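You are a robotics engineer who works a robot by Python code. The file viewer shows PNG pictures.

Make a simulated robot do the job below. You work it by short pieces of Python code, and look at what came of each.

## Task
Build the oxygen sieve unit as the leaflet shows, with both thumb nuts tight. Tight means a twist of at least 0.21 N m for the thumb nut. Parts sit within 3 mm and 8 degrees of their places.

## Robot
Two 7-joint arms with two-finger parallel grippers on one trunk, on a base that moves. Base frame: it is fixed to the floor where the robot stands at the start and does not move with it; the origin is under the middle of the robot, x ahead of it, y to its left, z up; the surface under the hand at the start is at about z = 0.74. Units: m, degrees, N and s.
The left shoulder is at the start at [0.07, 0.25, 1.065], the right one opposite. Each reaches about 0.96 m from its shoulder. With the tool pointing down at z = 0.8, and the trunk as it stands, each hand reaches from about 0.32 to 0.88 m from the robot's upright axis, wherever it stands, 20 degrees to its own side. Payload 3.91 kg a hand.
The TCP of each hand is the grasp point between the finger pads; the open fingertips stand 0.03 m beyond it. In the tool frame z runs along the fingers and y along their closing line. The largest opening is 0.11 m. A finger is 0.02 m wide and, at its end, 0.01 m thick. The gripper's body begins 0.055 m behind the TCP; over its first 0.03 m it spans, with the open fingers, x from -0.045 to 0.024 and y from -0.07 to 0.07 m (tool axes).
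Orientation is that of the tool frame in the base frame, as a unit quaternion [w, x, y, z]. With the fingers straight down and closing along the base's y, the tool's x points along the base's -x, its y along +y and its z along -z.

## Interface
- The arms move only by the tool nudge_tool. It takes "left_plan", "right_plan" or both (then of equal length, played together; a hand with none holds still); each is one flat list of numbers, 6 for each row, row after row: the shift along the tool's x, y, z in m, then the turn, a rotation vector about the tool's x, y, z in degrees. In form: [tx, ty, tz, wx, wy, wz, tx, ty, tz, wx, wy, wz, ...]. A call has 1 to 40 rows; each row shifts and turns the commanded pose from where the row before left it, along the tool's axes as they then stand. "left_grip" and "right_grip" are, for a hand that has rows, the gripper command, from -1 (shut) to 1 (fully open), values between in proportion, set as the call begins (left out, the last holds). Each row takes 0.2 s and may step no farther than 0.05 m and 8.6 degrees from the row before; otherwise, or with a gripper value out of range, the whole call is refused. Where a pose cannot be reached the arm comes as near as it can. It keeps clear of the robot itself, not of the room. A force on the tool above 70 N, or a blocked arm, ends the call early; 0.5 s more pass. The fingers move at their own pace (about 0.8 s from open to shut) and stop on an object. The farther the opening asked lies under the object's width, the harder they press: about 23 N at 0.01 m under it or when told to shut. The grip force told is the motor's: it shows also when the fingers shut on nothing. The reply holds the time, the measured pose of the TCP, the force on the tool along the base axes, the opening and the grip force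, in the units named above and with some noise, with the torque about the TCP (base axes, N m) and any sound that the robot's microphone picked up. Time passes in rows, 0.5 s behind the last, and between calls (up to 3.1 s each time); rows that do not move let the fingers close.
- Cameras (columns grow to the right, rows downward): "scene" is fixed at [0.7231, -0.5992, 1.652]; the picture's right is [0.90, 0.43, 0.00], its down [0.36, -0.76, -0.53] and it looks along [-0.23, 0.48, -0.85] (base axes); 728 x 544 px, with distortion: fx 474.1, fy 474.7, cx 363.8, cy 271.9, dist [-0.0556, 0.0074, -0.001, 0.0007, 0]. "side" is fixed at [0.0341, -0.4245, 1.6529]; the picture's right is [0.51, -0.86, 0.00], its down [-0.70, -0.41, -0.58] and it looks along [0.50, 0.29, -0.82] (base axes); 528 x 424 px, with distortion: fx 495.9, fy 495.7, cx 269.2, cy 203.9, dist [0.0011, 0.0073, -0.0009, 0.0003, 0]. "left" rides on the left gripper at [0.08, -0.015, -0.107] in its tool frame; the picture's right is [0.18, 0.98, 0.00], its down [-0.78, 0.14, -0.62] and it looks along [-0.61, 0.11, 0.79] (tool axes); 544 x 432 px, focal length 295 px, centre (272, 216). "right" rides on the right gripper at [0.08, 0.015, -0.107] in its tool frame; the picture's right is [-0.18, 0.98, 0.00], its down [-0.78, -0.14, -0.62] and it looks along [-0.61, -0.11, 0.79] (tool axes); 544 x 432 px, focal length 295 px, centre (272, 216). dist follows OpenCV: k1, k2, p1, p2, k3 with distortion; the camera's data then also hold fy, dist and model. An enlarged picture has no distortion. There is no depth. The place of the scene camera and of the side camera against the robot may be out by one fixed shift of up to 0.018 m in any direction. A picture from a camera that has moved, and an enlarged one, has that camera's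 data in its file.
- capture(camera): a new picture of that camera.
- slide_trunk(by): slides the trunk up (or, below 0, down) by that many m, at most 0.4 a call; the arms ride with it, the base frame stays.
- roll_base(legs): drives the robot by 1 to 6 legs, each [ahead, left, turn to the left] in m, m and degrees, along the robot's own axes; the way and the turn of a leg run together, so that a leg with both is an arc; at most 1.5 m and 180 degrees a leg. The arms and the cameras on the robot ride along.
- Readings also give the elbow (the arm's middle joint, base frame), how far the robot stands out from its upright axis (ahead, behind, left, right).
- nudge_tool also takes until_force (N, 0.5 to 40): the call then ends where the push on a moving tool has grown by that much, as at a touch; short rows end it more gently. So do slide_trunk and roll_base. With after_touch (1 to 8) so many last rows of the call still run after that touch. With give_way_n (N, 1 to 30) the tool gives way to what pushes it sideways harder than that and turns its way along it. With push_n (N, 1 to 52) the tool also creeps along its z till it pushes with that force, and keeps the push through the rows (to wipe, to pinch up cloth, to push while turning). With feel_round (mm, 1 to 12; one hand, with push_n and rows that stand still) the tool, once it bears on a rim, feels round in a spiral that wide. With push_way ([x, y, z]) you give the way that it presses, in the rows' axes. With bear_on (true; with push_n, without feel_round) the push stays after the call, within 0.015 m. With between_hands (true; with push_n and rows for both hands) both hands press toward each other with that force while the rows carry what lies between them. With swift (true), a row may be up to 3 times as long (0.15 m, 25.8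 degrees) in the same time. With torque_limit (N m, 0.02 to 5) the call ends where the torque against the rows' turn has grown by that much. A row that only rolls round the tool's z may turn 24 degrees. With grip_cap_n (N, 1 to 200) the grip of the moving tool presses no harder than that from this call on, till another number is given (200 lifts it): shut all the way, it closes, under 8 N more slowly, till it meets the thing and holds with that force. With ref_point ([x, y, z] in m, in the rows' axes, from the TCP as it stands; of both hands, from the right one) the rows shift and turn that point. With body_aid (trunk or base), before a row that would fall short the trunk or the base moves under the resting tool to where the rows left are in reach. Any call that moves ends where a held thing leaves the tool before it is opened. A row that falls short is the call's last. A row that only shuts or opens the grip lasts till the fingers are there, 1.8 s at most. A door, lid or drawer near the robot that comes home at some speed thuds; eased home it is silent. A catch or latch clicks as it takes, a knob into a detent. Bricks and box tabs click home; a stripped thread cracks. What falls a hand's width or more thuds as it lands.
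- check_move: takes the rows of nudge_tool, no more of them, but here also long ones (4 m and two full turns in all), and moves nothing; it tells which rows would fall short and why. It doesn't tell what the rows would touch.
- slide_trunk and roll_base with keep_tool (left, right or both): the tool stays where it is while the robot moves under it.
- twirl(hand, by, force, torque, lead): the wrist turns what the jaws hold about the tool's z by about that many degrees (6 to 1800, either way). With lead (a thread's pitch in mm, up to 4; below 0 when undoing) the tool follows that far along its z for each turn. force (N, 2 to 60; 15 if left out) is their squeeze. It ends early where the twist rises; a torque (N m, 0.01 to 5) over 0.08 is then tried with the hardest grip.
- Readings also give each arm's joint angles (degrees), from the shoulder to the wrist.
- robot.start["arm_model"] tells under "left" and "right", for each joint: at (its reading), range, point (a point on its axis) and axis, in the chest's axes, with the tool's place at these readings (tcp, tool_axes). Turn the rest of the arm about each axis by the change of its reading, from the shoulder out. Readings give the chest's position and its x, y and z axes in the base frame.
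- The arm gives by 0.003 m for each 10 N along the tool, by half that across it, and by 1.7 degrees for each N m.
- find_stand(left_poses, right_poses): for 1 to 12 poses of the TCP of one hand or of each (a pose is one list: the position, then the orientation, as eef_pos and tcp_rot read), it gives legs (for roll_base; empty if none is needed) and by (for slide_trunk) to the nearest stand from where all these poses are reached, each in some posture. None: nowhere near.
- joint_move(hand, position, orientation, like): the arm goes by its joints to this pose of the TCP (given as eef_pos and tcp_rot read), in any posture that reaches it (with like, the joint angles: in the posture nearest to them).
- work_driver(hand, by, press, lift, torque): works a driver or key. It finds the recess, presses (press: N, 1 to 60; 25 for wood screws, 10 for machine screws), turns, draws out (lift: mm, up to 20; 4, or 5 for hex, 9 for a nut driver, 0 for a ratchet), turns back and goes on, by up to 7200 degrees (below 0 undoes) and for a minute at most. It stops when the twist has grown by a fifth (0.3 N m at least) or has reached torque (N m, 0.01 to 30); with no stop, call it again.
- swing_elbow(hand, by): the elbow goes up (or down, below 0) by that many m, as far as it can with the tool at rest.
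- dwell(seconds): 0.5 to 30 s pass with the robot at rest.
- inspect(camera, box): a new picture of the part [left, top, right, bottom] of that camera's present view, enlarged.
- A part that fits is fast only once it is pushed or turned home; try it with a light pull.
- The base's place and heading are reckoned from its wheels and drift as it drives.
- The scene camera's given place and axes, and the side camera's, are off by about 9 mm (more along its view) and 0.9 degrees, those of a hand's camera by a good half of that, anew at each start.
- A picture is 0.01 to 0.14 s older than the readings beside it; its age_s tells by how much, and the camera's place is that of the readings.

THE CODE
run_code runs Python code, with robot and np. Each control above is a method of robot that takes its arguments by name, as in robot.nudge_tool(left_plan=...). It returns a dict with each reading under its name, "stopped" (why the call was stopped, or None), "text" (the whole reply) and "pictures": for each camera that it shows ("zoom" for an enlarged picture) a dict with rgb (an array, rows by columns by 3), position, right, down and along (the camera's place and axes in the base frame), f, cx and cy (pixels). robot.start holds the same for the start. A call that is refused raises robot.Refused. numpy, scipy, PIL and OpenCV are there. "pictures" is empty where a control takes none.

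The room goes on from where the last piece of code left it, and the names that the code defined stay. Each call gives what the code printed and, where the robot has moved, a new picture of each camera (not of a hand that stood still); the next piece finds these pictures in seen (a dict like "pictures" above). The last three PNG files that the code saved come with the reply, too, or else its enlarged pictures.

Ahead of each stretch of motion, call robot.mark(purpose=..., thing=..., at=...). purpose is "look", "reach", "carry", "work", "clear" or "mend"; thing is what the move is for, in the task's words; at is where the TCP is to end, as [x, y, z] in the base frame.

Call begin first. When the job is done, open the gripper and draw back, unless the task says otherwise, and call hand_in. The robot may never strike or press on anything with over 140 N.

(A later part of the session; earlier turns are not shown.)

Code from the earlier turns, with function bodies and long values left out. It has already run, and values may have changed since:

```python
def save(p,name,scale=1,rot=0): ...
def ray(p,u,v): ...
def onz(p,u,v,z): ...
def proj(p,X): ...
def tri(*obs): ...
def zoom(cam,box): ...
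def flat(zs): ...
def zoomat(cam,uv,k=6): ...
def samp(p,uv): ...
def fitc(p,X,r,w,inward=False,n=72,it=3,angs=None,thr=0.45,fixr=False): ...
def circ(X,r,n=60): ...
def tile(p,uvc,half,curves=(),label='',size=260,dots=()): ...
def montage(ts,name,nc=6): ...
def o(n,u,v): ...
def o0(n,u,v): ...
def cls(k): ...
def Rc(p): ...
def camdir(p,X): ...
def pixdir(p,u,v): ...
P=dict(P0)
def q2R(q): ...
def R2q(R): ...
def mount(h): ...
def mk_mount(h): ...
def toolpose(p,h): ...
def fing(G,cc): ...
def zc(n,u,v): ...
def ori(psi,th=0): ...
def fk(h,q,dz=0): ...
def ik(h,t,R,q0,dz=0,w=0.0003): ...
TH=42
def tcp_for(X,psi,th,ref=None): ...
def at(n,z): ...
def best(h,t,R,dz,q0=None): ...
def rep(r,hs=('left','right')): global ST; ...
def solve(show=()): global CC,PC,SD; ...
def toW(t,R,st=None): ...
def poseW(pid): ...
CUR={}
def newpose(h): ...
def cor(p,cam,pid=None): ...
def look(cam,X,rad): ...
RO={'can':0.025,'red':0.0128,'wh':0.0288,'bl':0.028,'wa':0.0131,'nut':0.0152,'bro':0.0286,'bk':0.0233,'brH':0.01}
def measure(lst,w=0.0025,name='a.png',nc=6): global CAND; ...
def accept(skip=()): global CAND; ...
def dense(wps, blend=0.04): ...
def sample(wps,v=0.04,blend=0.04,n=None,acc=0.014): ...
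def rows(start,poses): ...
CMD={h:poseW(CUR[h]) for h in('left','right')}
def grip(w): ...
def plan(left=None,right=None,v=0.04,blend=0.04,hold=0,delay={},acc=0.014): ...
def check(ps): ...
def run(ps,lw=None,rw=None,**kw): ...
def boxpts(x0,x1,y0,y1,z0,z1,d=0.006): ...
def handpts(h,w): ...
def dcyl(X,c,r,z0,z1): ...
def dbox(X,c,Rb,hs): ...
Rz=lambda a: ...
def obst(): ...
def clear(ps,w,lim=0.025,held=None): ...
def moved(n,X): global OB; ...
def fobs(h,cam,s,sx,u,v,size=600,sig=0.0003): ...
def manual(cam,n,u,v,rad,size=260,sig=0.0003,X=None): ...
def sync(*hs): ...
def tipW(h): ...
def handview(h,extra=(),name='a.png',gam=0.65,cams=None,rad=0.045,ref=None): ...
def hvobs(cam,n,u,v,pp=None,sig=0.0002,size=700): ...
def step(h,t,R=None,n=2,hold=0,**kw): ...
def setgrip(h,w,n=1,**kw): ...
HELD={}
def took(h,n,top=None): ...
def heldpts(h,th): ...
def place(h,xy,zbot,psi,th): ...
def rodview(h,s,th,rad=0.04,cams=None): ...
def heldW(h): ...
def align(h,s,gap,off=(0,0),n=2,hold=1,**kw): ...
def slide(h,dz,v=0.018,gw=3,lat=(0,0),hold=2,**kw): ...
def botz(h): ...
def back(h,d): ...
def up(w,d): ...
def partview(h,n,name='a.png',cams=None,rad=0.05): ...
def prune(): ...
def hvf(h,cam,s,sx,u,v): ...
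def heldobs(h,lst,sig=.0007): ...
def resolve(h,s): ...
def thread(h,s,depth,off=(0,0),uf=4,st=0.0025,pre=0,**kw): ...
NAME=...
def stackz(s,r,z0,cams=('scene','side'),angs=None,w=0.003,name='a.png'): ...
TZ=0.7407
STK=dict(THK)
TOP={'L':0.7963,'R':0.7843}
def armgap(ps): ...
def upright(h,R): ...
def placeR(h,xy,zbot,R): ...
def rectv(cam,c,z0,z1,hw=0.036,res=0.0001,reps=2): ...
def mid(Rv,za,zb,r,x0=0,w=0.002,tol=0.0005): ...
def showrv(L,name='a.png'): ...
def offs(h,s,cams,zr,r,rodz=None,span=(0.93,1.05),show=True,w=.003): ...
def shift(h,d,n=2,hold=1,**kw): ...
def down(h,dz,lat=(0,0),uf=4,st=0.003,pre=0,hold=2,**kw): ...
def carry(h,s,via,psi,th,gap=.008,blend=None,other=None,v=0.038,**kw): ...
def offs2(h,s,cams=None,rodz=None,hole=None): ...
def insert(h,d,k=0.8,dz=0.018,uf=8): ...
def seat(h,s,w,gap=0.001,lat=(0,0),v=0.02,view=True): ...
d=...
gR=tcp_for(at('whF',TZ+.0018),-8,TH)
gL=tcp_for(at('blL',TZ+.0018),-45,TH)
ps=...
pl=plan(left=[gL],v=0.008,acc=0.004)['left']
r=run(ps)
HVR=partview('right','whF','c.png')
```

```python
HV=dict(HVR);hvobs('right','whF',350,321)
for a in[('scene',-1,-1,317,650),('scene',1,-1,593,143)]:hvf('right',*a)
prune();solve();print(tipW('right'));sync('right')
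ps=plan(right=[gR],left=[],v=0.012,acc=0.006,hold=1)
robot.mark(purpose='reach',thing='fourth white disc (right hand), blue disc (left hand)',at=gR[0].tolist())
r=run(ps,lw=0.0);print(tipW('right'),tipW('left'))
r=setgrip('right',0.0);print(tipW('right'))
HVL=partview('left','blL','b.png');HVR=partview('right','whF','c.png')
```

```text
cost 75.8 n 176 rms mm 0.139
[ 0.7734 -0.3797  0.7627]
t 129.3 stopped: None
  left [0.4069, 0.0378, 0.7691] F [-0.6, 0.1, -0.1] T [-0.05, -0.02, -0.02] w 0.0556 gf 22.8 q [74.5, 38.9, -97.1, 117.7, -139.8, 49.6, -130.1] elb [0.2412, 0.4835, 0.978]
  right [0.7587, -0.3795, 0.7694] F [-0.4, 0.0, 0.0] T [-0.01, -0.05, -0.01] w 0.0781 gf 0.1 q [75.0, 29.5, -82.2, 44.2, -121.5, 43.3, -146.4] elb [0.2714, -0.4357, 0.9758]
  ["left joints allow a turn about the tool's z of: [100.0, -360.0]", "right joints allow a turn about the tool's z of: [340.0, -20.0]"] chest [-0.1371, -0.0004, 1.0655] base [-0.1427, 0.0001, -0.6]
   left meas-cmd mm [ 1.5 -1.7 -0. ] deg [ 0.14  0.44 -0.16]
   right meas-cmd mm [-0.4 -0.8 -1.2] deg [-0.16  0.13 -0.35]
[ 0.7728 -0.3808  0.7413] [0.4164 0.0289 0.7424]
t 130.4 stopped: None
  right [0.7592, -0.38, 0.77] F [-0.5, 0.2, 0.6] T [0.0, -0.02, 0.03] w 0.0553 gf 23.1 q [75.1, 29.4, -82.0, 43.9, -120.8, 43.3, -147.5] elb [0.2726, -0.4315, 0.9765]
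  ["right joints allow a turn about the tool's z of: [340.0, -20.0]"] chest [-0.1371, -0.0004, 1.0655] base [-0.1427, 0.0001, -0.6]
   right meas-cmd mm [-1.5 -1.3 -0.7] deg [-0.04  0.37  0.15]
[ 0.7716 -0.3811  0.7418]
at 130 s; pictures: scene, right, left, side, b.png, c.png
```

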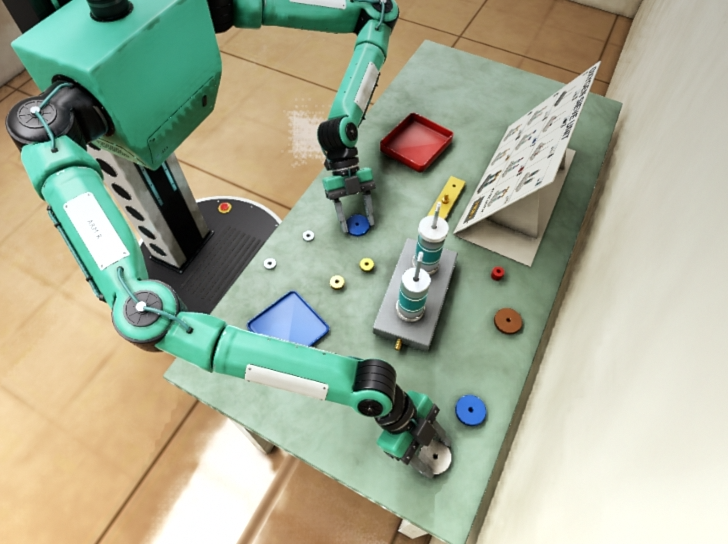

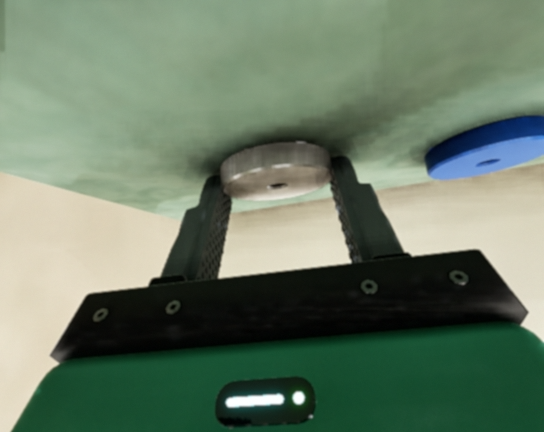

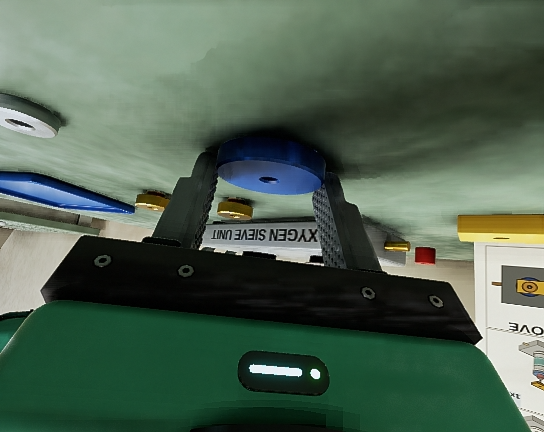

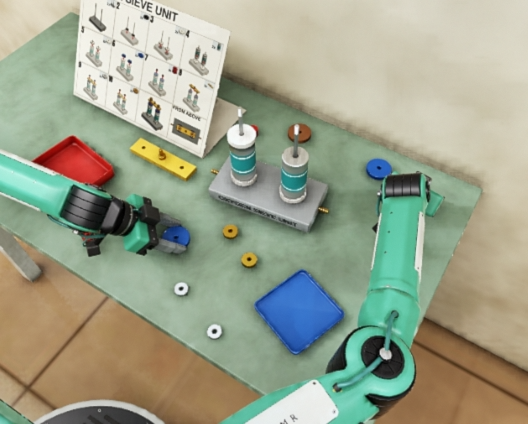

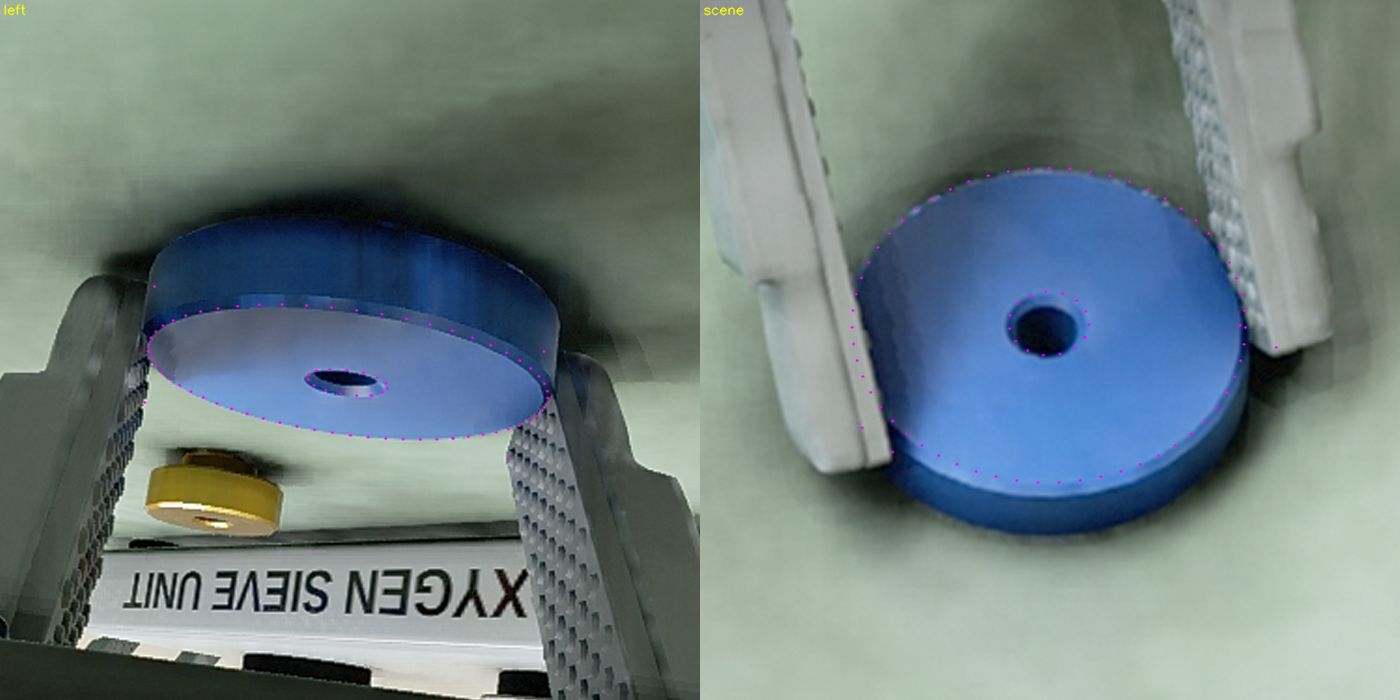

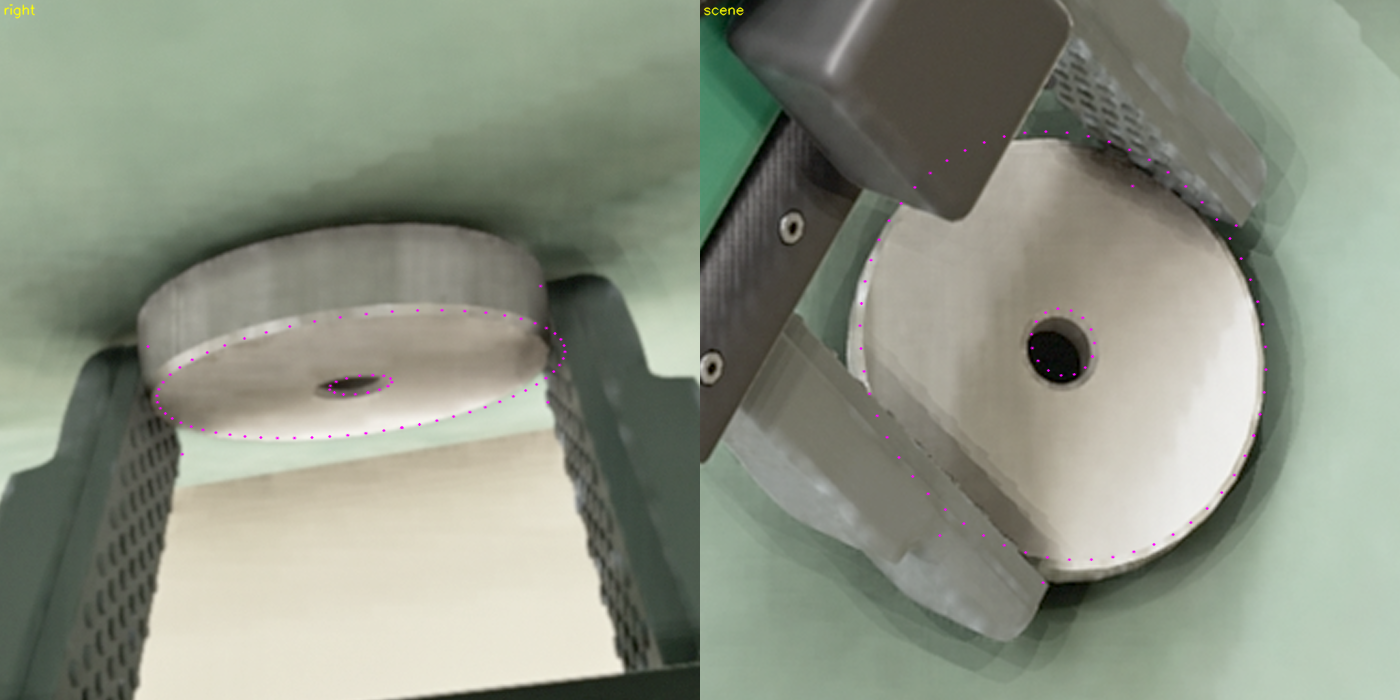

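```python
took('right','whF');took('left','blL',P['blL']+[-.0003,0,0]);sync('right')
r=carry('right','R',lambda c0,e:[(c0[0]+[-.01,0,.12],c0[1]),(e[0]+[.03,-.10,.026],ori(3,TH))],6,TH,gap=.006)
d=offs2('right','R')
```

```text
held top in tool [0.0019 0.     0.0223]
held top in tool [0.0046 0.     0.0197]
clear right ['fing-table -0.0', 'fing-rodR 24.4', 'held-table -0.1']
hands apart 0.25
rows [20] every row is in reach
t 134.5 stopped: None
  right [0.6039, -0.1401, 1.0277] F [-1.0, 0.8, 0.1] T [0.03, 0.01, -0.02] w 0.0553 gf 23.1 q [94.0, 33.2, -80.2, 91.9, -120.1, 76.0, -126.0] elb [0.2677, -0.4542, 1.0911]
  ["right joints allow a turn about the tool's z of: [330.0, -50.0]"] chest [-0.1374, -0.0, 1.0655] base [-0.1427, 0.0001, -0.6]
   right meas-cmd mm [-0.   1.2  3.1] deg [ 0.07 -0.07 -0.27]
  right rod -0.14 r 3.85 (24) part -1.03 r 28.91 (10) pred -1.15
  scene rod 0.00 r 0.00 (0) part -0.57 r 5.54 (57) pred 0.27
part-rod mm [-0.7805  0.8794] res [-0.  0.] gap 9.142443018489988
at 135 s; pictures: scene, right, side, a.png
```

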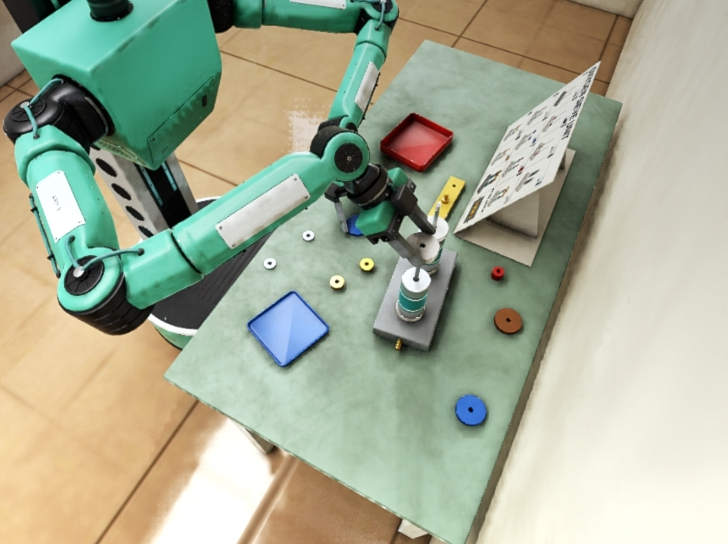

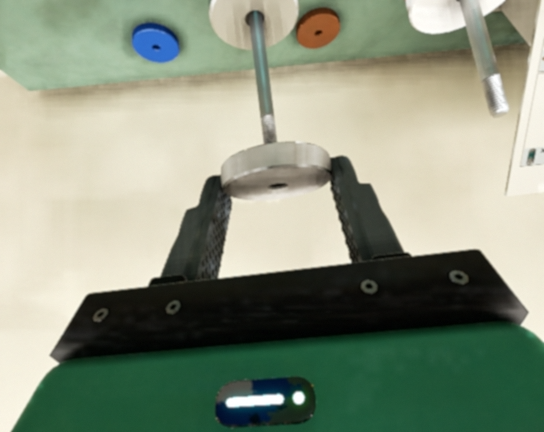

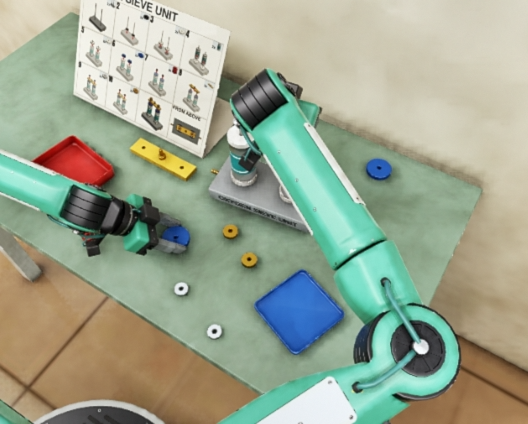

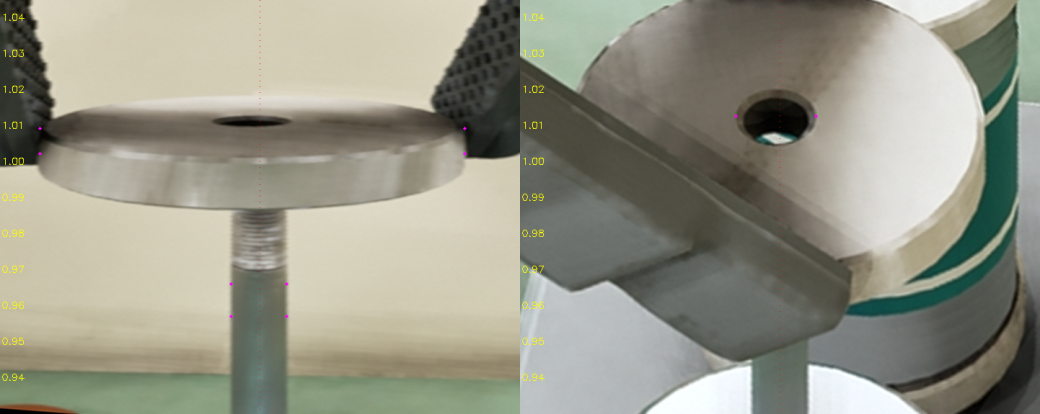

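```python
def trim(h,s,d,k=0.6,gap=.003):
    g=botz(h)-P['rod%stop'%s][2];t,R=poseW(CUR[h]);CMD[h]=(t,CMD[h][1])
    return step(h,t+np.r_[-k*np.array(d),-(g-gap)],n=2,hold=0)
r=trim('right','R',d*[1.3,0.3])
d=offs2('right','R')
if np.linalg.norm(d)<0.002:
    r=insert('right',d)
    if not r['stopped']: seat('right','R',0.078)
    else: d=offs2('right','R')
```

```text
t 135.3 stopped: None
  right [0.6047, -0.1415, 1.0208] F [-0.1, 0.4, 0.0] T [-0.02, 0.0, 0.0] w 0.0553 gf 22.9 q [93.4, 33.3, -80.4, 91.9, -120.6, 75.4, -125.8] elb [0.2667, -0.4528, 1.0865]
  ["right joints allow a turn about the tool's z of: [330.0, -50.0]"] chest [-0.1374, -0.0, 1.0655] base [-0.1427, 0.0001, -0.6]
   right meas-cmd mm [-1.  -0.5 -2.2] deg [ 0.07 -0.16 -0.22]
  right rod 0.10 r 3.90 (25) part -0.32 r 28.96 (11) pred -0.46
  scene rod 0.00 r 0.00 (0) part 0.52 r 5.57 (41) pred -0.21
part-rod mm [0.4395 0.4308] res [-0. -0.] gap 0.86486828215393
t 136.9 stopped: None
  right [0.6056, -0.142, 1.0033] F [-0.1, 0.2, 0.0] T [0.0, 0.0, 0.01] w 0.0553 gf 22.9 q [92.1, 33.6, -81.1, 92.6, -121.9, 74.4, -125.0] elb [0.2682, -0.4573, 1.0823]
  ["right joints allow a turn about the tool's z of: [330.0, -50.0]"] chest [-0.1374, -0.0, 1.0655] base [-0.1427, 0.0001, -0.6]
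   right meas-cmd mm [0.2 0.5 0.9] deg [ 0.07 -0.09 -0.23]
gap -0.015229550368907163
clear right ['fing-rodR 23.5', 'fing-stackR 0.4']
t 138.7 stopped: None
  right [0.6048, -0.141, 0.9357] F [0.1, -0.6, 2.0] T [-0.01, -0.01, -0.04] w 0.0553 gf 22.8 q [86.8, 34.2, -83.7, 93.7, -127.5, 69.9, -121.8] elb [0.2654, -0.4588, 1.0496]
  ["right joints allow a turn about the tool's z of: [330.0, -60.0]"] chest [-0.1377, -0.0, 1.0656] base [-0.1427, 0.0001, -0.6]
   right meas-cmd mm [0.1 0.3 0.2] deg [ 0.06 -0.14 -0.26]
gap 0.0007996346520149356 [-0.0005  0.0004 -0.073 ]
t 139.5 stopped: None
  right [0.605, -0.1423, 0.935] F [0.2, 0.2, 0.4] T [-0.03, 0.0, 0.01] w 0.0784 gf 0.0 q [86.8, 34.2, -83.7, 93.7, -127.4, 69.9, -121.8] elb [0.2647, -0.4607, 1.0488]
  ["right joints allow a turn about the tool's z of: [330.0, -60.0]"] chest [-0.1375, -0.0, 1.0655] base [-0.1427, 0.0001, -0.6]
   right meas-cmd mm [ 0.9  0.2 -0.4] deg [ 0.05 -0.15 -0.27]
at 140 s; pictures: scene, right, side, a.png
```

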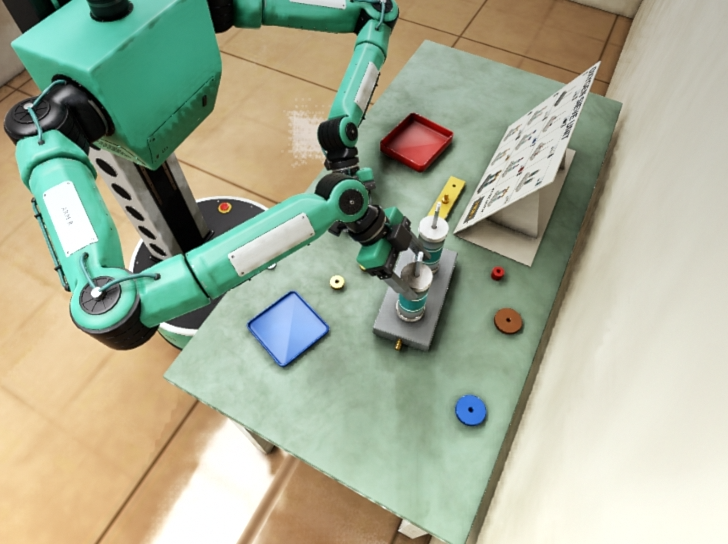

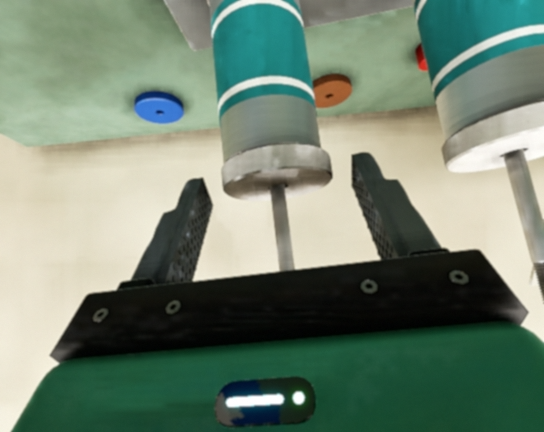

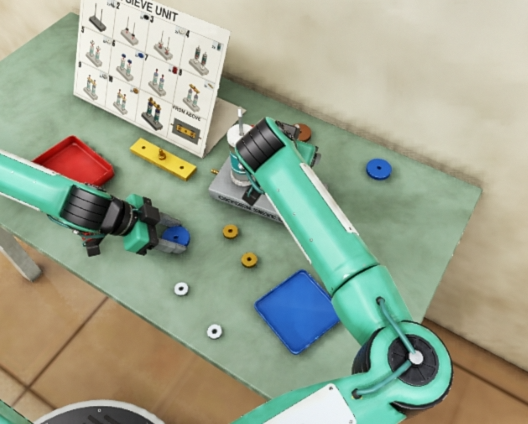

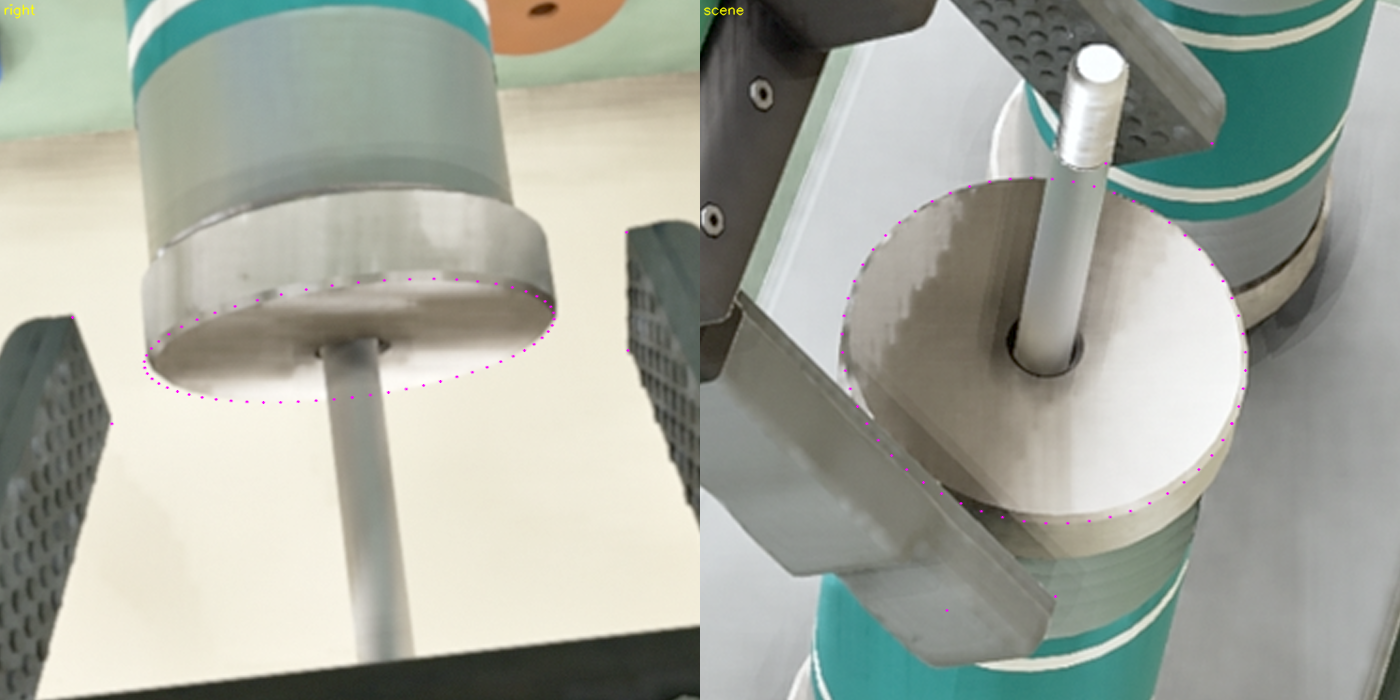

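```python
newpose('left');sync('left','right')
gR=tcp_for(at('blR',TZ+.0018),-8,TH)
pr=plan(right=[back('right',.075),(np.array([.57,-.27,.95]),ori(0,TH)),(gR[0]+[-.03,-.005,.08],gR[1]),up(gR,.02)],blend=.06)['right']
clear({'right':pr},.078,lim=.035)
r=carry('left','L',lambda c0,e:[up(c0,.12),(e[0]+[-.085,.03,.026],ori(-28,TH))],-25,TH,gap=.007,other=pr)
HVR=partview('right','blR','c.png')
d=offs2('left','L',cams=('left','scene'))
```

```text
clear right ['fing-table 20.8', 'fing-blR 13.2', 'fing-stackL 29.9', 'fing-rodR 28.6', 'fing-stackR 8.7', 'body-rodR 27.0', 'body-stackR 28.5', 'body-base 24.8']
clear left ['fing-table 0.5', 'held-table -0.1']
hands apart 0.13
rows [19, 19] every row is in reach
t 143.4 stopped: None
  left [0.5966, -0.0209, 1.0304] F [-0.2, 0.3, 0.0] T [-0.02, 0.01, -0.04] w 0.0556 gf 22.6 q [98.7, 19.4, -86.7, 84.5, -111.7, 65.2, -134.4] elb [0.3076, 0.361, 1.13]
  right [0.794, -0.2693, 0.79] F [-0.3, -0.4, -1.0] T [0.01, 0.0, -0.02] w 0.0784 gf 0.1 q [78.1, 15.8, -83.9, 33.3, -122.6, 44.9, -143.5] elb [0.3067, -0.3417, 0.9895]
  ["left joints allow a turn about the tool's z of: [40.0, -340.0]", "right joints allow a turn about the tool's z of: [330.0, -30.0]"] chest [-0.1368, -0.0012, 1.0666] base [-0.1427, 0.0001, -0.6]
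   left meas-cmd mm [-1.9  0.3  4. ] deg [-0.19 -0.29 -0.31]
   right meas-cmd mm [ 3.1  1.1 -0.4] deg [-0.04 -0.11  0.13]
  left rod 0.60 r 4.00 (32) part 0.61 r 29.29 (17) pred 0.43
  scene rod 0.00 r 0.00 (0) part -0.13 r 5.72 (56) pred -1.76
part-rod mm [-0.1408  0.0389] res [0. 0.] gap 11.032050134144322
at 143 s; pictures: scene, right, left, side, c.png, a.png
```

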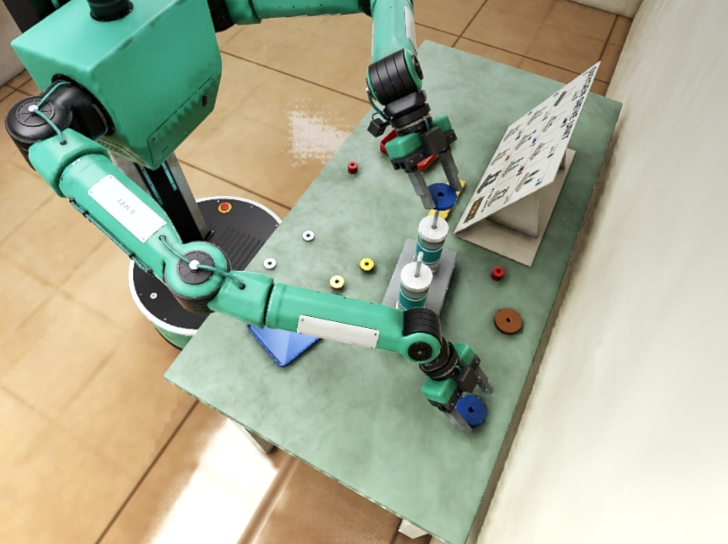

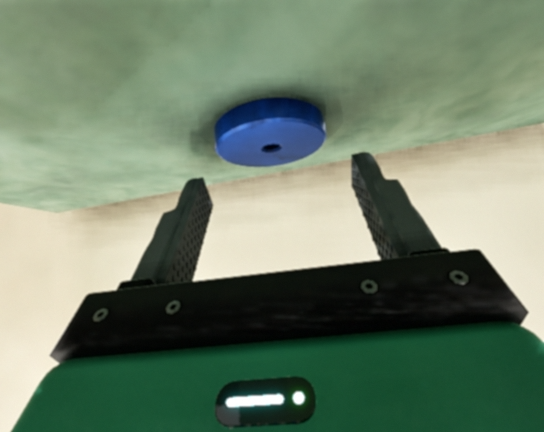

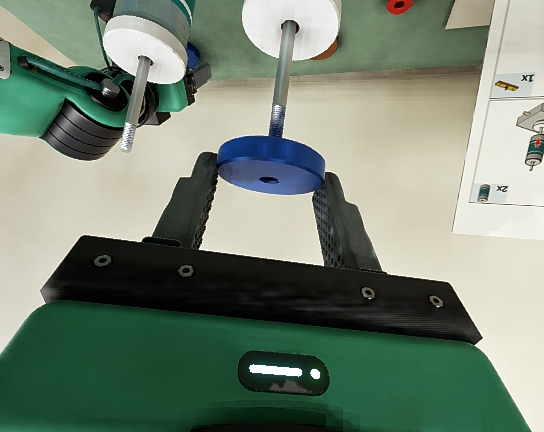

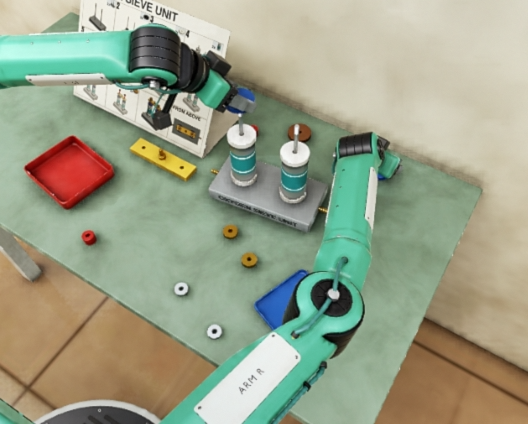

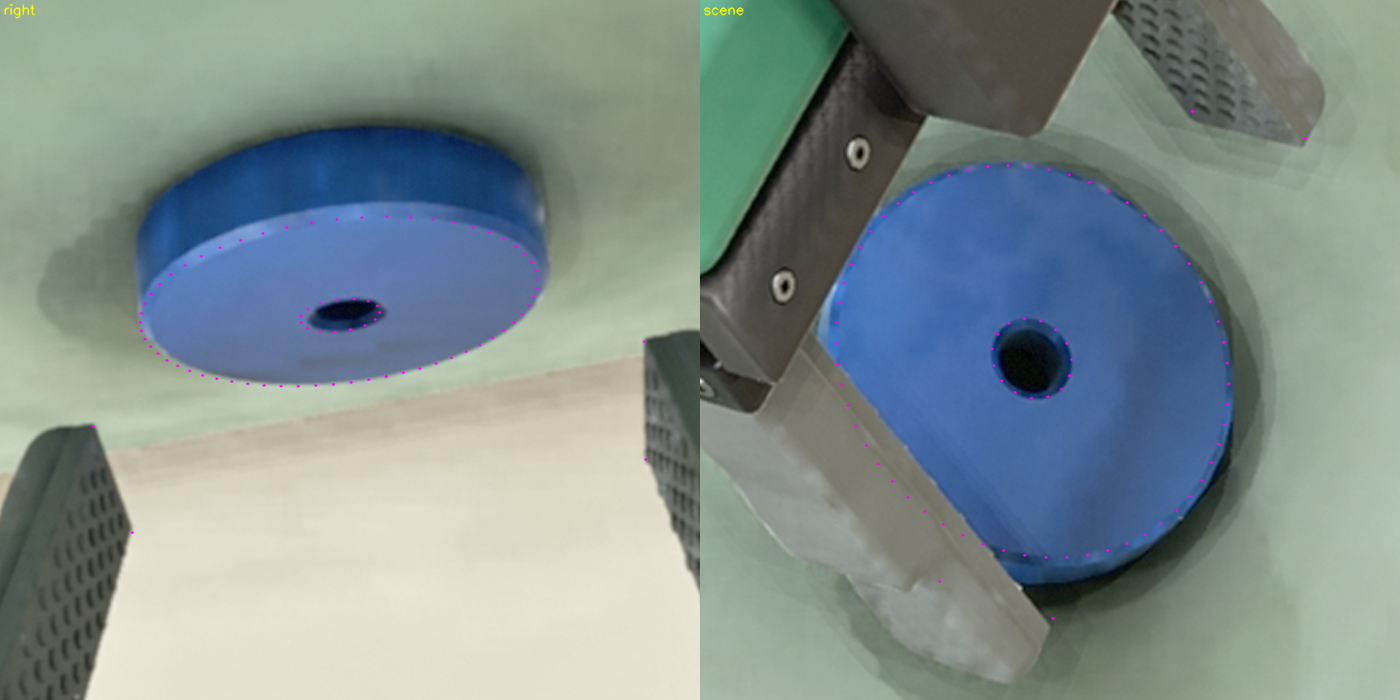

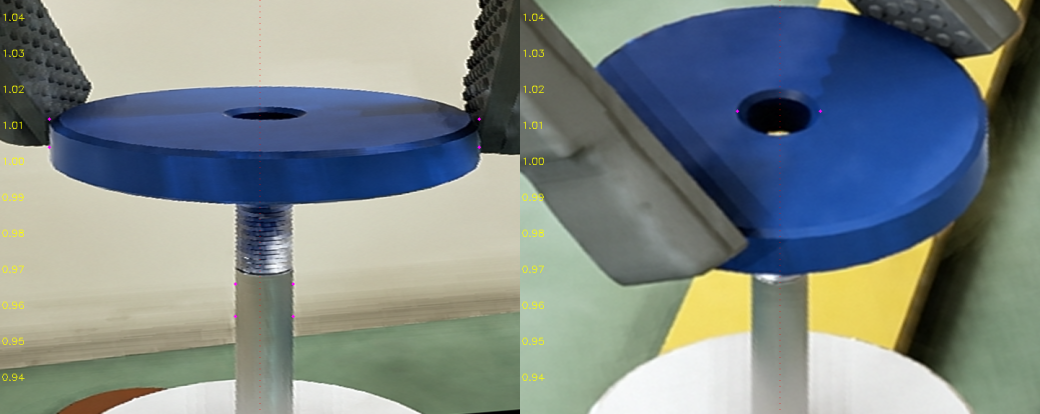

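```python
HVRs=dict(HVR);pidR=CUR['right']
sync('left')
r=insert('left',d,dz=0.026)
if not r['stopped']: seat('left','L',0.078)
else: d=offs2('left','L')
```

```text
t 145.7 stopped: None
  left [0.5984, -0.0216, 1.0046] F [0.7, -0.6, -0.6] T [-0.01, 0.02, -0.01] w 0.0556 gf 22.3 q [96.9, 19.6, -87.8, 85.3, -113.8, 63.6, -133.1] elb [0.309, 0.3608, 1.114]
  ["left joints allow a turn about the tool's z of: [40.0, -340.0]"] chest [-0.1368, -0.0012, 1.0667] base [-0.1427, 0.0001, -0.6]
   left meas-cmd mm [0.7 0.3 0.1] deg [-0.04 -0.01 -0.06]
gap -0.014903120611040488
clear left ['fing-rodL 23.2', 'fing-stackL 1.5']
t 147.3 stopped: None
  left [0.5969, -0.0205, 0.9474] F [0.3, 0.8, -1.2] T [0.0, 0.0, 0.0] w 0.0556 gf 22.8 q [92.7, 20.1, -90.3, 86.5, -118.8, 60.2, -130.3] elb [0.311, 0.3654, 1.0888]
  ["left joints allow a turn about the tool's z of: [50.0, -340.0]"] chest [-0.1368, -0.0012, 1.0667] base [-0.1427, 0.0001, -0.6]
   left meas-cmd mm [1.1 0.9 0. ] deg [ 0.19 -0.09  0.03]
gap 0.0009874613993279269 [-0.0006  0.0011 -0.06  ]
t 147.9 stopped: None
  left [0.5972, -0.0215, 0.9477] F [-0.2, 0.6, 0.5] T [0.0, 0.0, -0.01] w 0.0786 gf 0.2 q [92.7, 19.9, -90.3, 86.3, -118.7, 60.2, -130.4] elb [0.3138, 0.3629, 1.0872]
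  ["left joints allow a turn about the tool's z of: [50.0, -340.0]"] chest [-0.1369, -0.0012, 1.0667] base [-0.1427, 0.0001, -0.6]
   left meas-cmd mm [ 1.3  0.3 -0.3] deg [ 0.   -0.07  0.09]
at 148 s; pictures: scene, left, side, a.png
```

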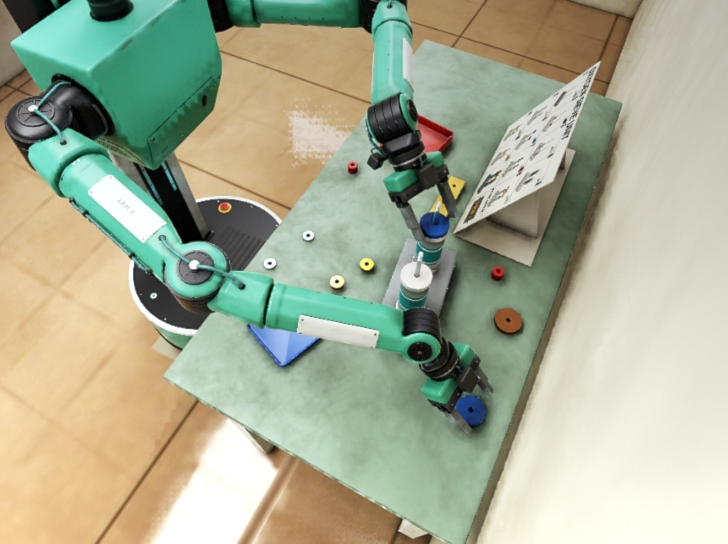

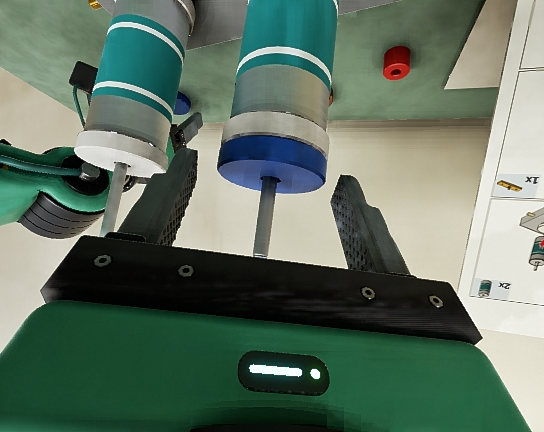

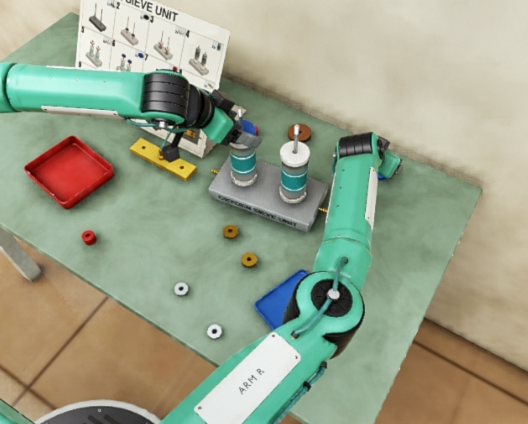

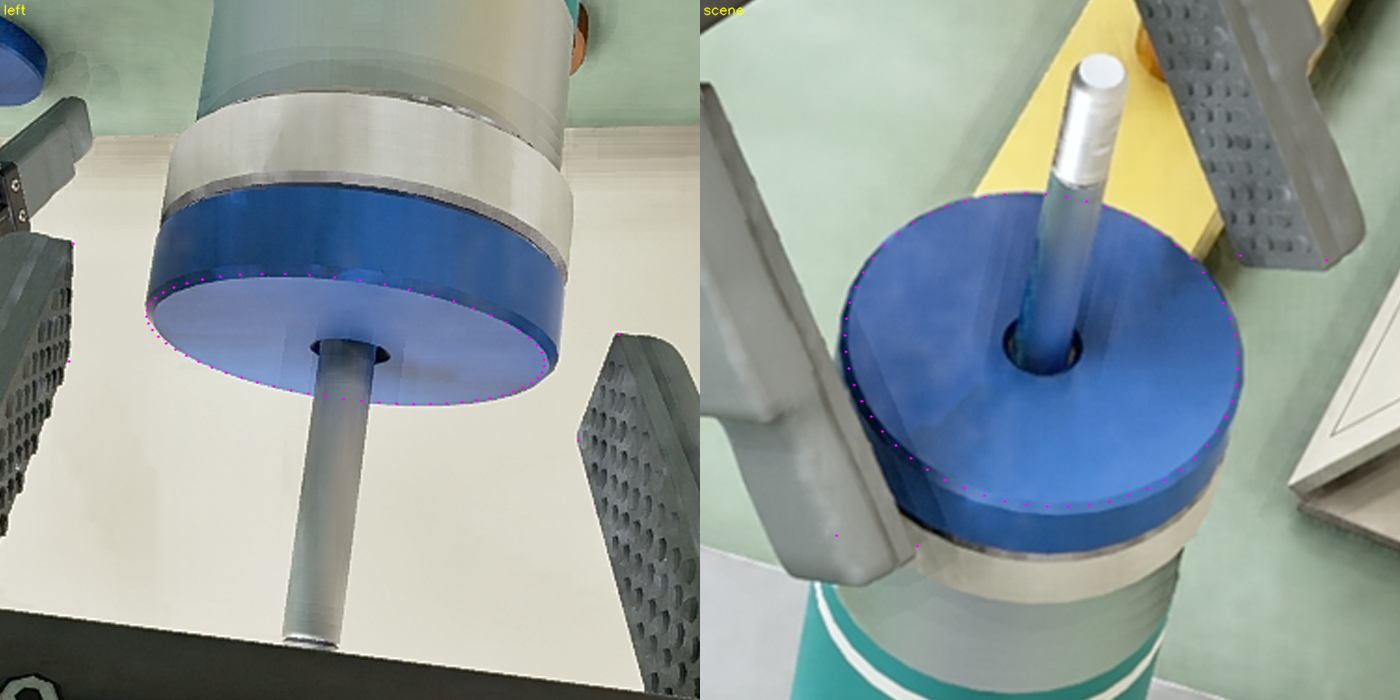

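```python
HV=dict(HVRs);hvobs('right','blR',346,314)
for a in[('scene',-1,-1,350,627),('scene',1,-1,603,146)]:hvf('right',*a)
prune();solve();print(tipW('right'));sync('right')
gL=tcp_for(at('redL',TZ+.004),-35,TH)
pl=plan(left=[back('left',.075),(gL[0]+[.02,-.01,.11],ori(-34,TH)),up(gL,.026)],blend=.05,hold=1)['left']
pr=plan(right=[gR],v=0.008,acc=0.004)['right'];ps={'left':pl,'right':pr+[pr[-1]]*(len(pl)-len(pr))}
clear(ps,.078);check(ps)
robot.mark(purpose='reach',thing='second blue disc (right hand), red spacer (left hand)',at=gR[0].tolist())
r=run(ps);print(tipW('right'),tipW('left'))
HVL=partview('left','redL','b.png');HVR=partview('right','blR','c.png')
```

```text
cost 77.0 n 179 rms mm 0.138
[ 0.8068 -0.2715  0.7621]
clear left ['fing-stackL 8.4']
clear right ['fing-table 0.8', 'fing-blR 9.6', 'body-stackR 23.3', 'body-base 17.3']
rows [16, 16] every row is in reach
t 151.7 stopped: None
  left [0.3114, 0.1956, 0.798] F [-0.1, -0.6, 1.2] T [0.02, 0.02, -0.03] w 0.0786 gf 0.0 q [73.0, 67.8, -99.1, 139.6, -148.0, 50.1, -124.3] elb [0.0904, 0.611, 1.0185]
  right [0.7887, -0.2699, 0.771] F [-0.5, 0.1, 0.1] T [0.0, -0.01, -0.03] w 0.0784 gf 0.0 q [76.5, 15.6, -84.4, 32.9, -123.2, 43.3, -142.6] elb [0.305, -0.3411, 0.9835]
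  ["left joints allow a turn about the tool's z of: [80.0, -360.0]", "right joints allow a turn about the tool's z of: [330.0, -30.0]"] chest [-0.1383, 0.0007, 1.0715] base [-0.1427, 0.0001, -0.6]
   left meas-cmd mm [-1.3  1.   1.4] deg [-0.09 -0.04  0.29]
   right meas-cmd mm [-2.9 -0.   0.5] deg [-0.1  -0.02  0.15]
[ 0.8008 -0.2718  0.743 ] [0.3222 0.19   0.7722]
at 152 s; pictures: scene, right, left, side, b.png, c.png
```

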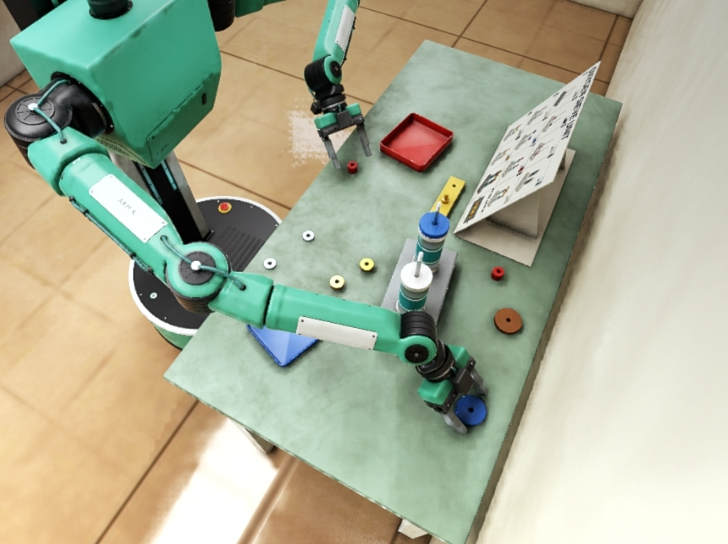

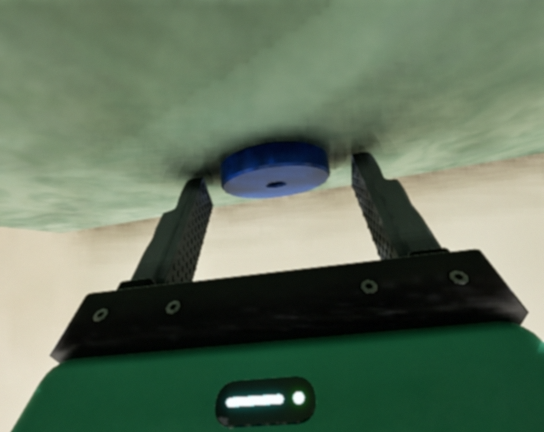

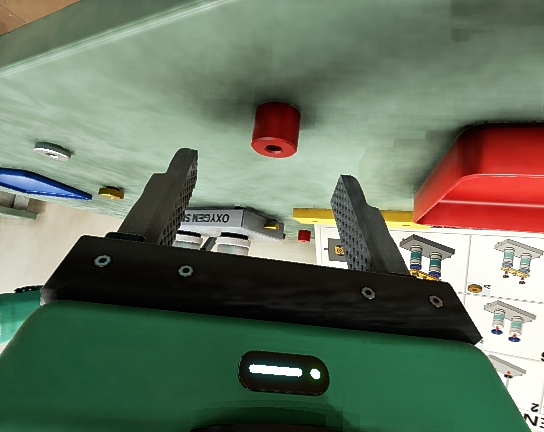

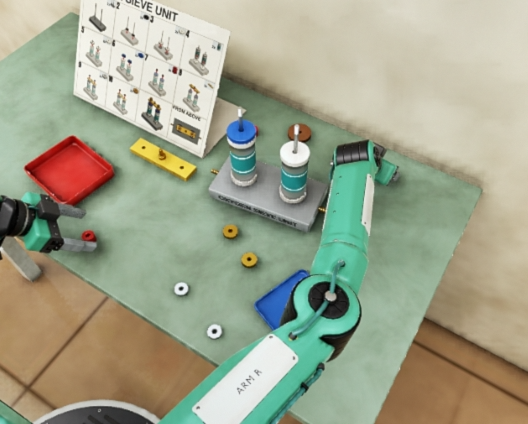

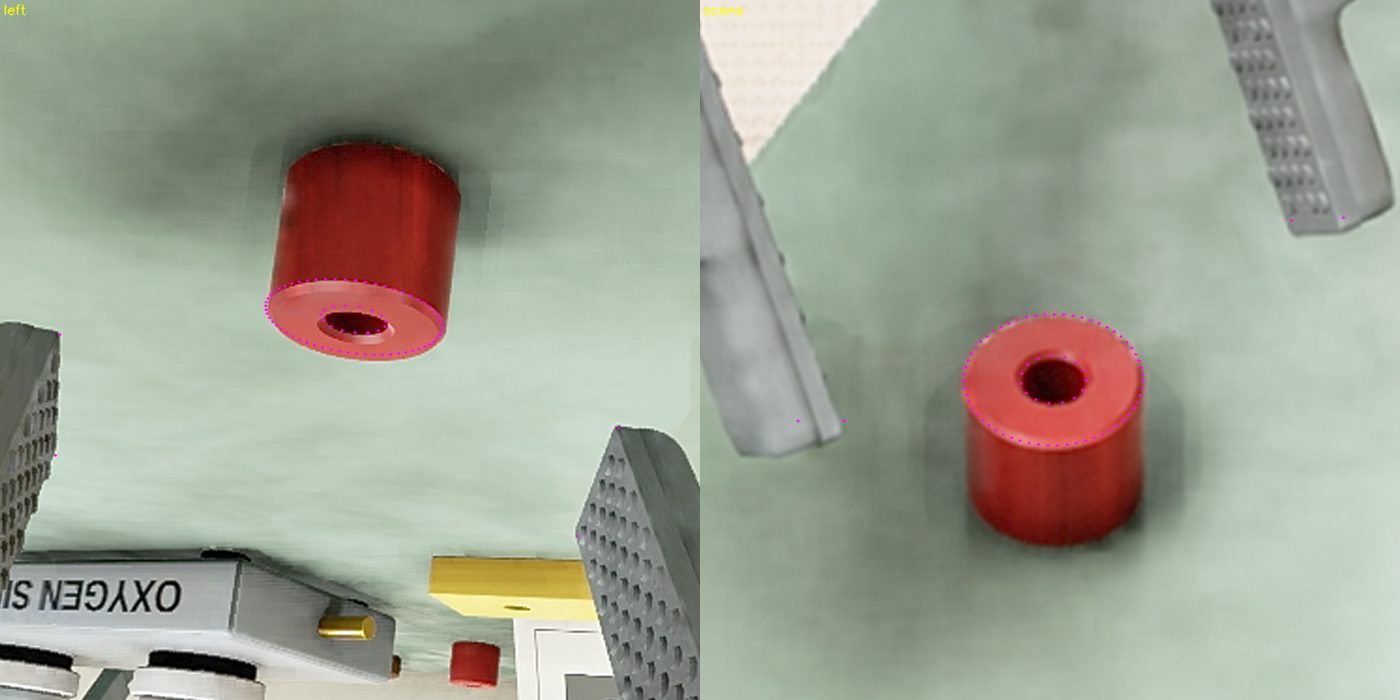

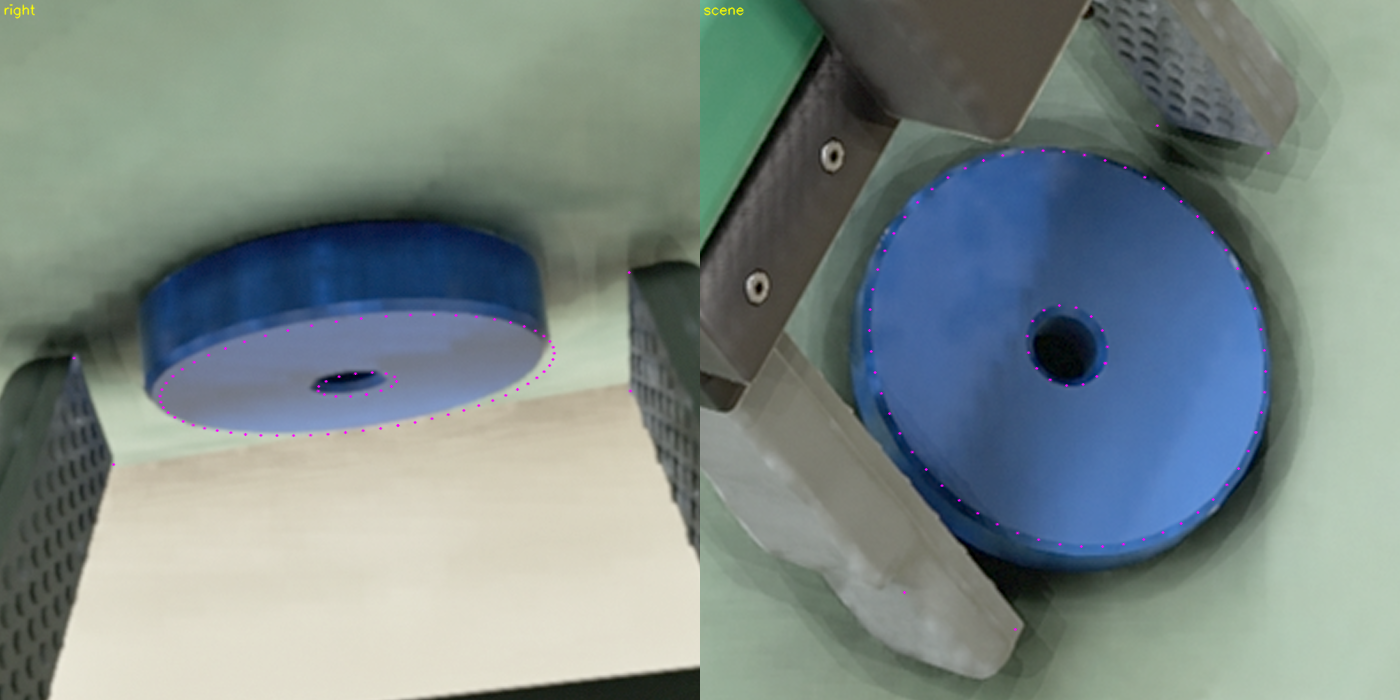

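```python
HV=dict(HVL);hvobs('left','redL',357,324)
for a in[('scene',-1,-1,143,436),('scene',1,-1,640,231),('scene',1,1,592,237)]:hvf('left',*a)
prune();solve();print(tipW('left'));sync('left')
ps=plan(left=[gL],right=[],v=0.012,acc=0.006,hold=1)
robot.mark(purpose='reach',thing='second blue disc (right hand), red spacer (left hand)',at=gL[0].tolist())
r=run(ps,lw=0.046,rw=0.0);print(tipW('right'),tipW('left'))
HVL=partview('left','redL','b.png',rad=.04);HVR=partview('right','blR','c.png')
```

```text
cost 80.0 n 183 rms mm 0.140
[0.3222 0.1892 0.7714]
t 153.8 stopped: None
  left [0.3136, 0.1959, 0.7739] F [-0.2, 0.2, -0.7] T [-0.04, 0.01, -0.01] w 0.0467 gf 0.1 q [69.6, 66.8, -99.8, 137.2, -152.1, 47.8, -123.6] elb [0.0927, 0.6099, 1.0079]
  right [0.7885, -0.2695, 0.7704] F [-0.4, -0.3, 0.8] T [0.01, -0.02, 0.03] w 0.0561 gf 23.0 q [76.5, 15.6, -84.4, 32.9, -123.1, 43.5, -142.8] elb [0.305, -0.3411, 0.9835]
  ["left joints allow a turn about the tool's z of: [70.0, -360.0]", "right joints allow a turn about the tool's z of: [330.0, -30.0]"] chest [-0.1383, 0.0006, 1.0715] base [-0.1427, 0.0001, -0.6]
   left meas-cmd mm [ 0.7  0.4 -0.5] deg [-0.15 -0.03 -0.21]
   right meas-cmd mm [-2.9 -0.   1.1] deg [-0.16  0.2   0.08]
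[ 0.8008 -0.2719  0.7435] [0.3241 0.1893 0.7442]
at 154 s; pictures: scene, right, left, side, b.png, c.png
```

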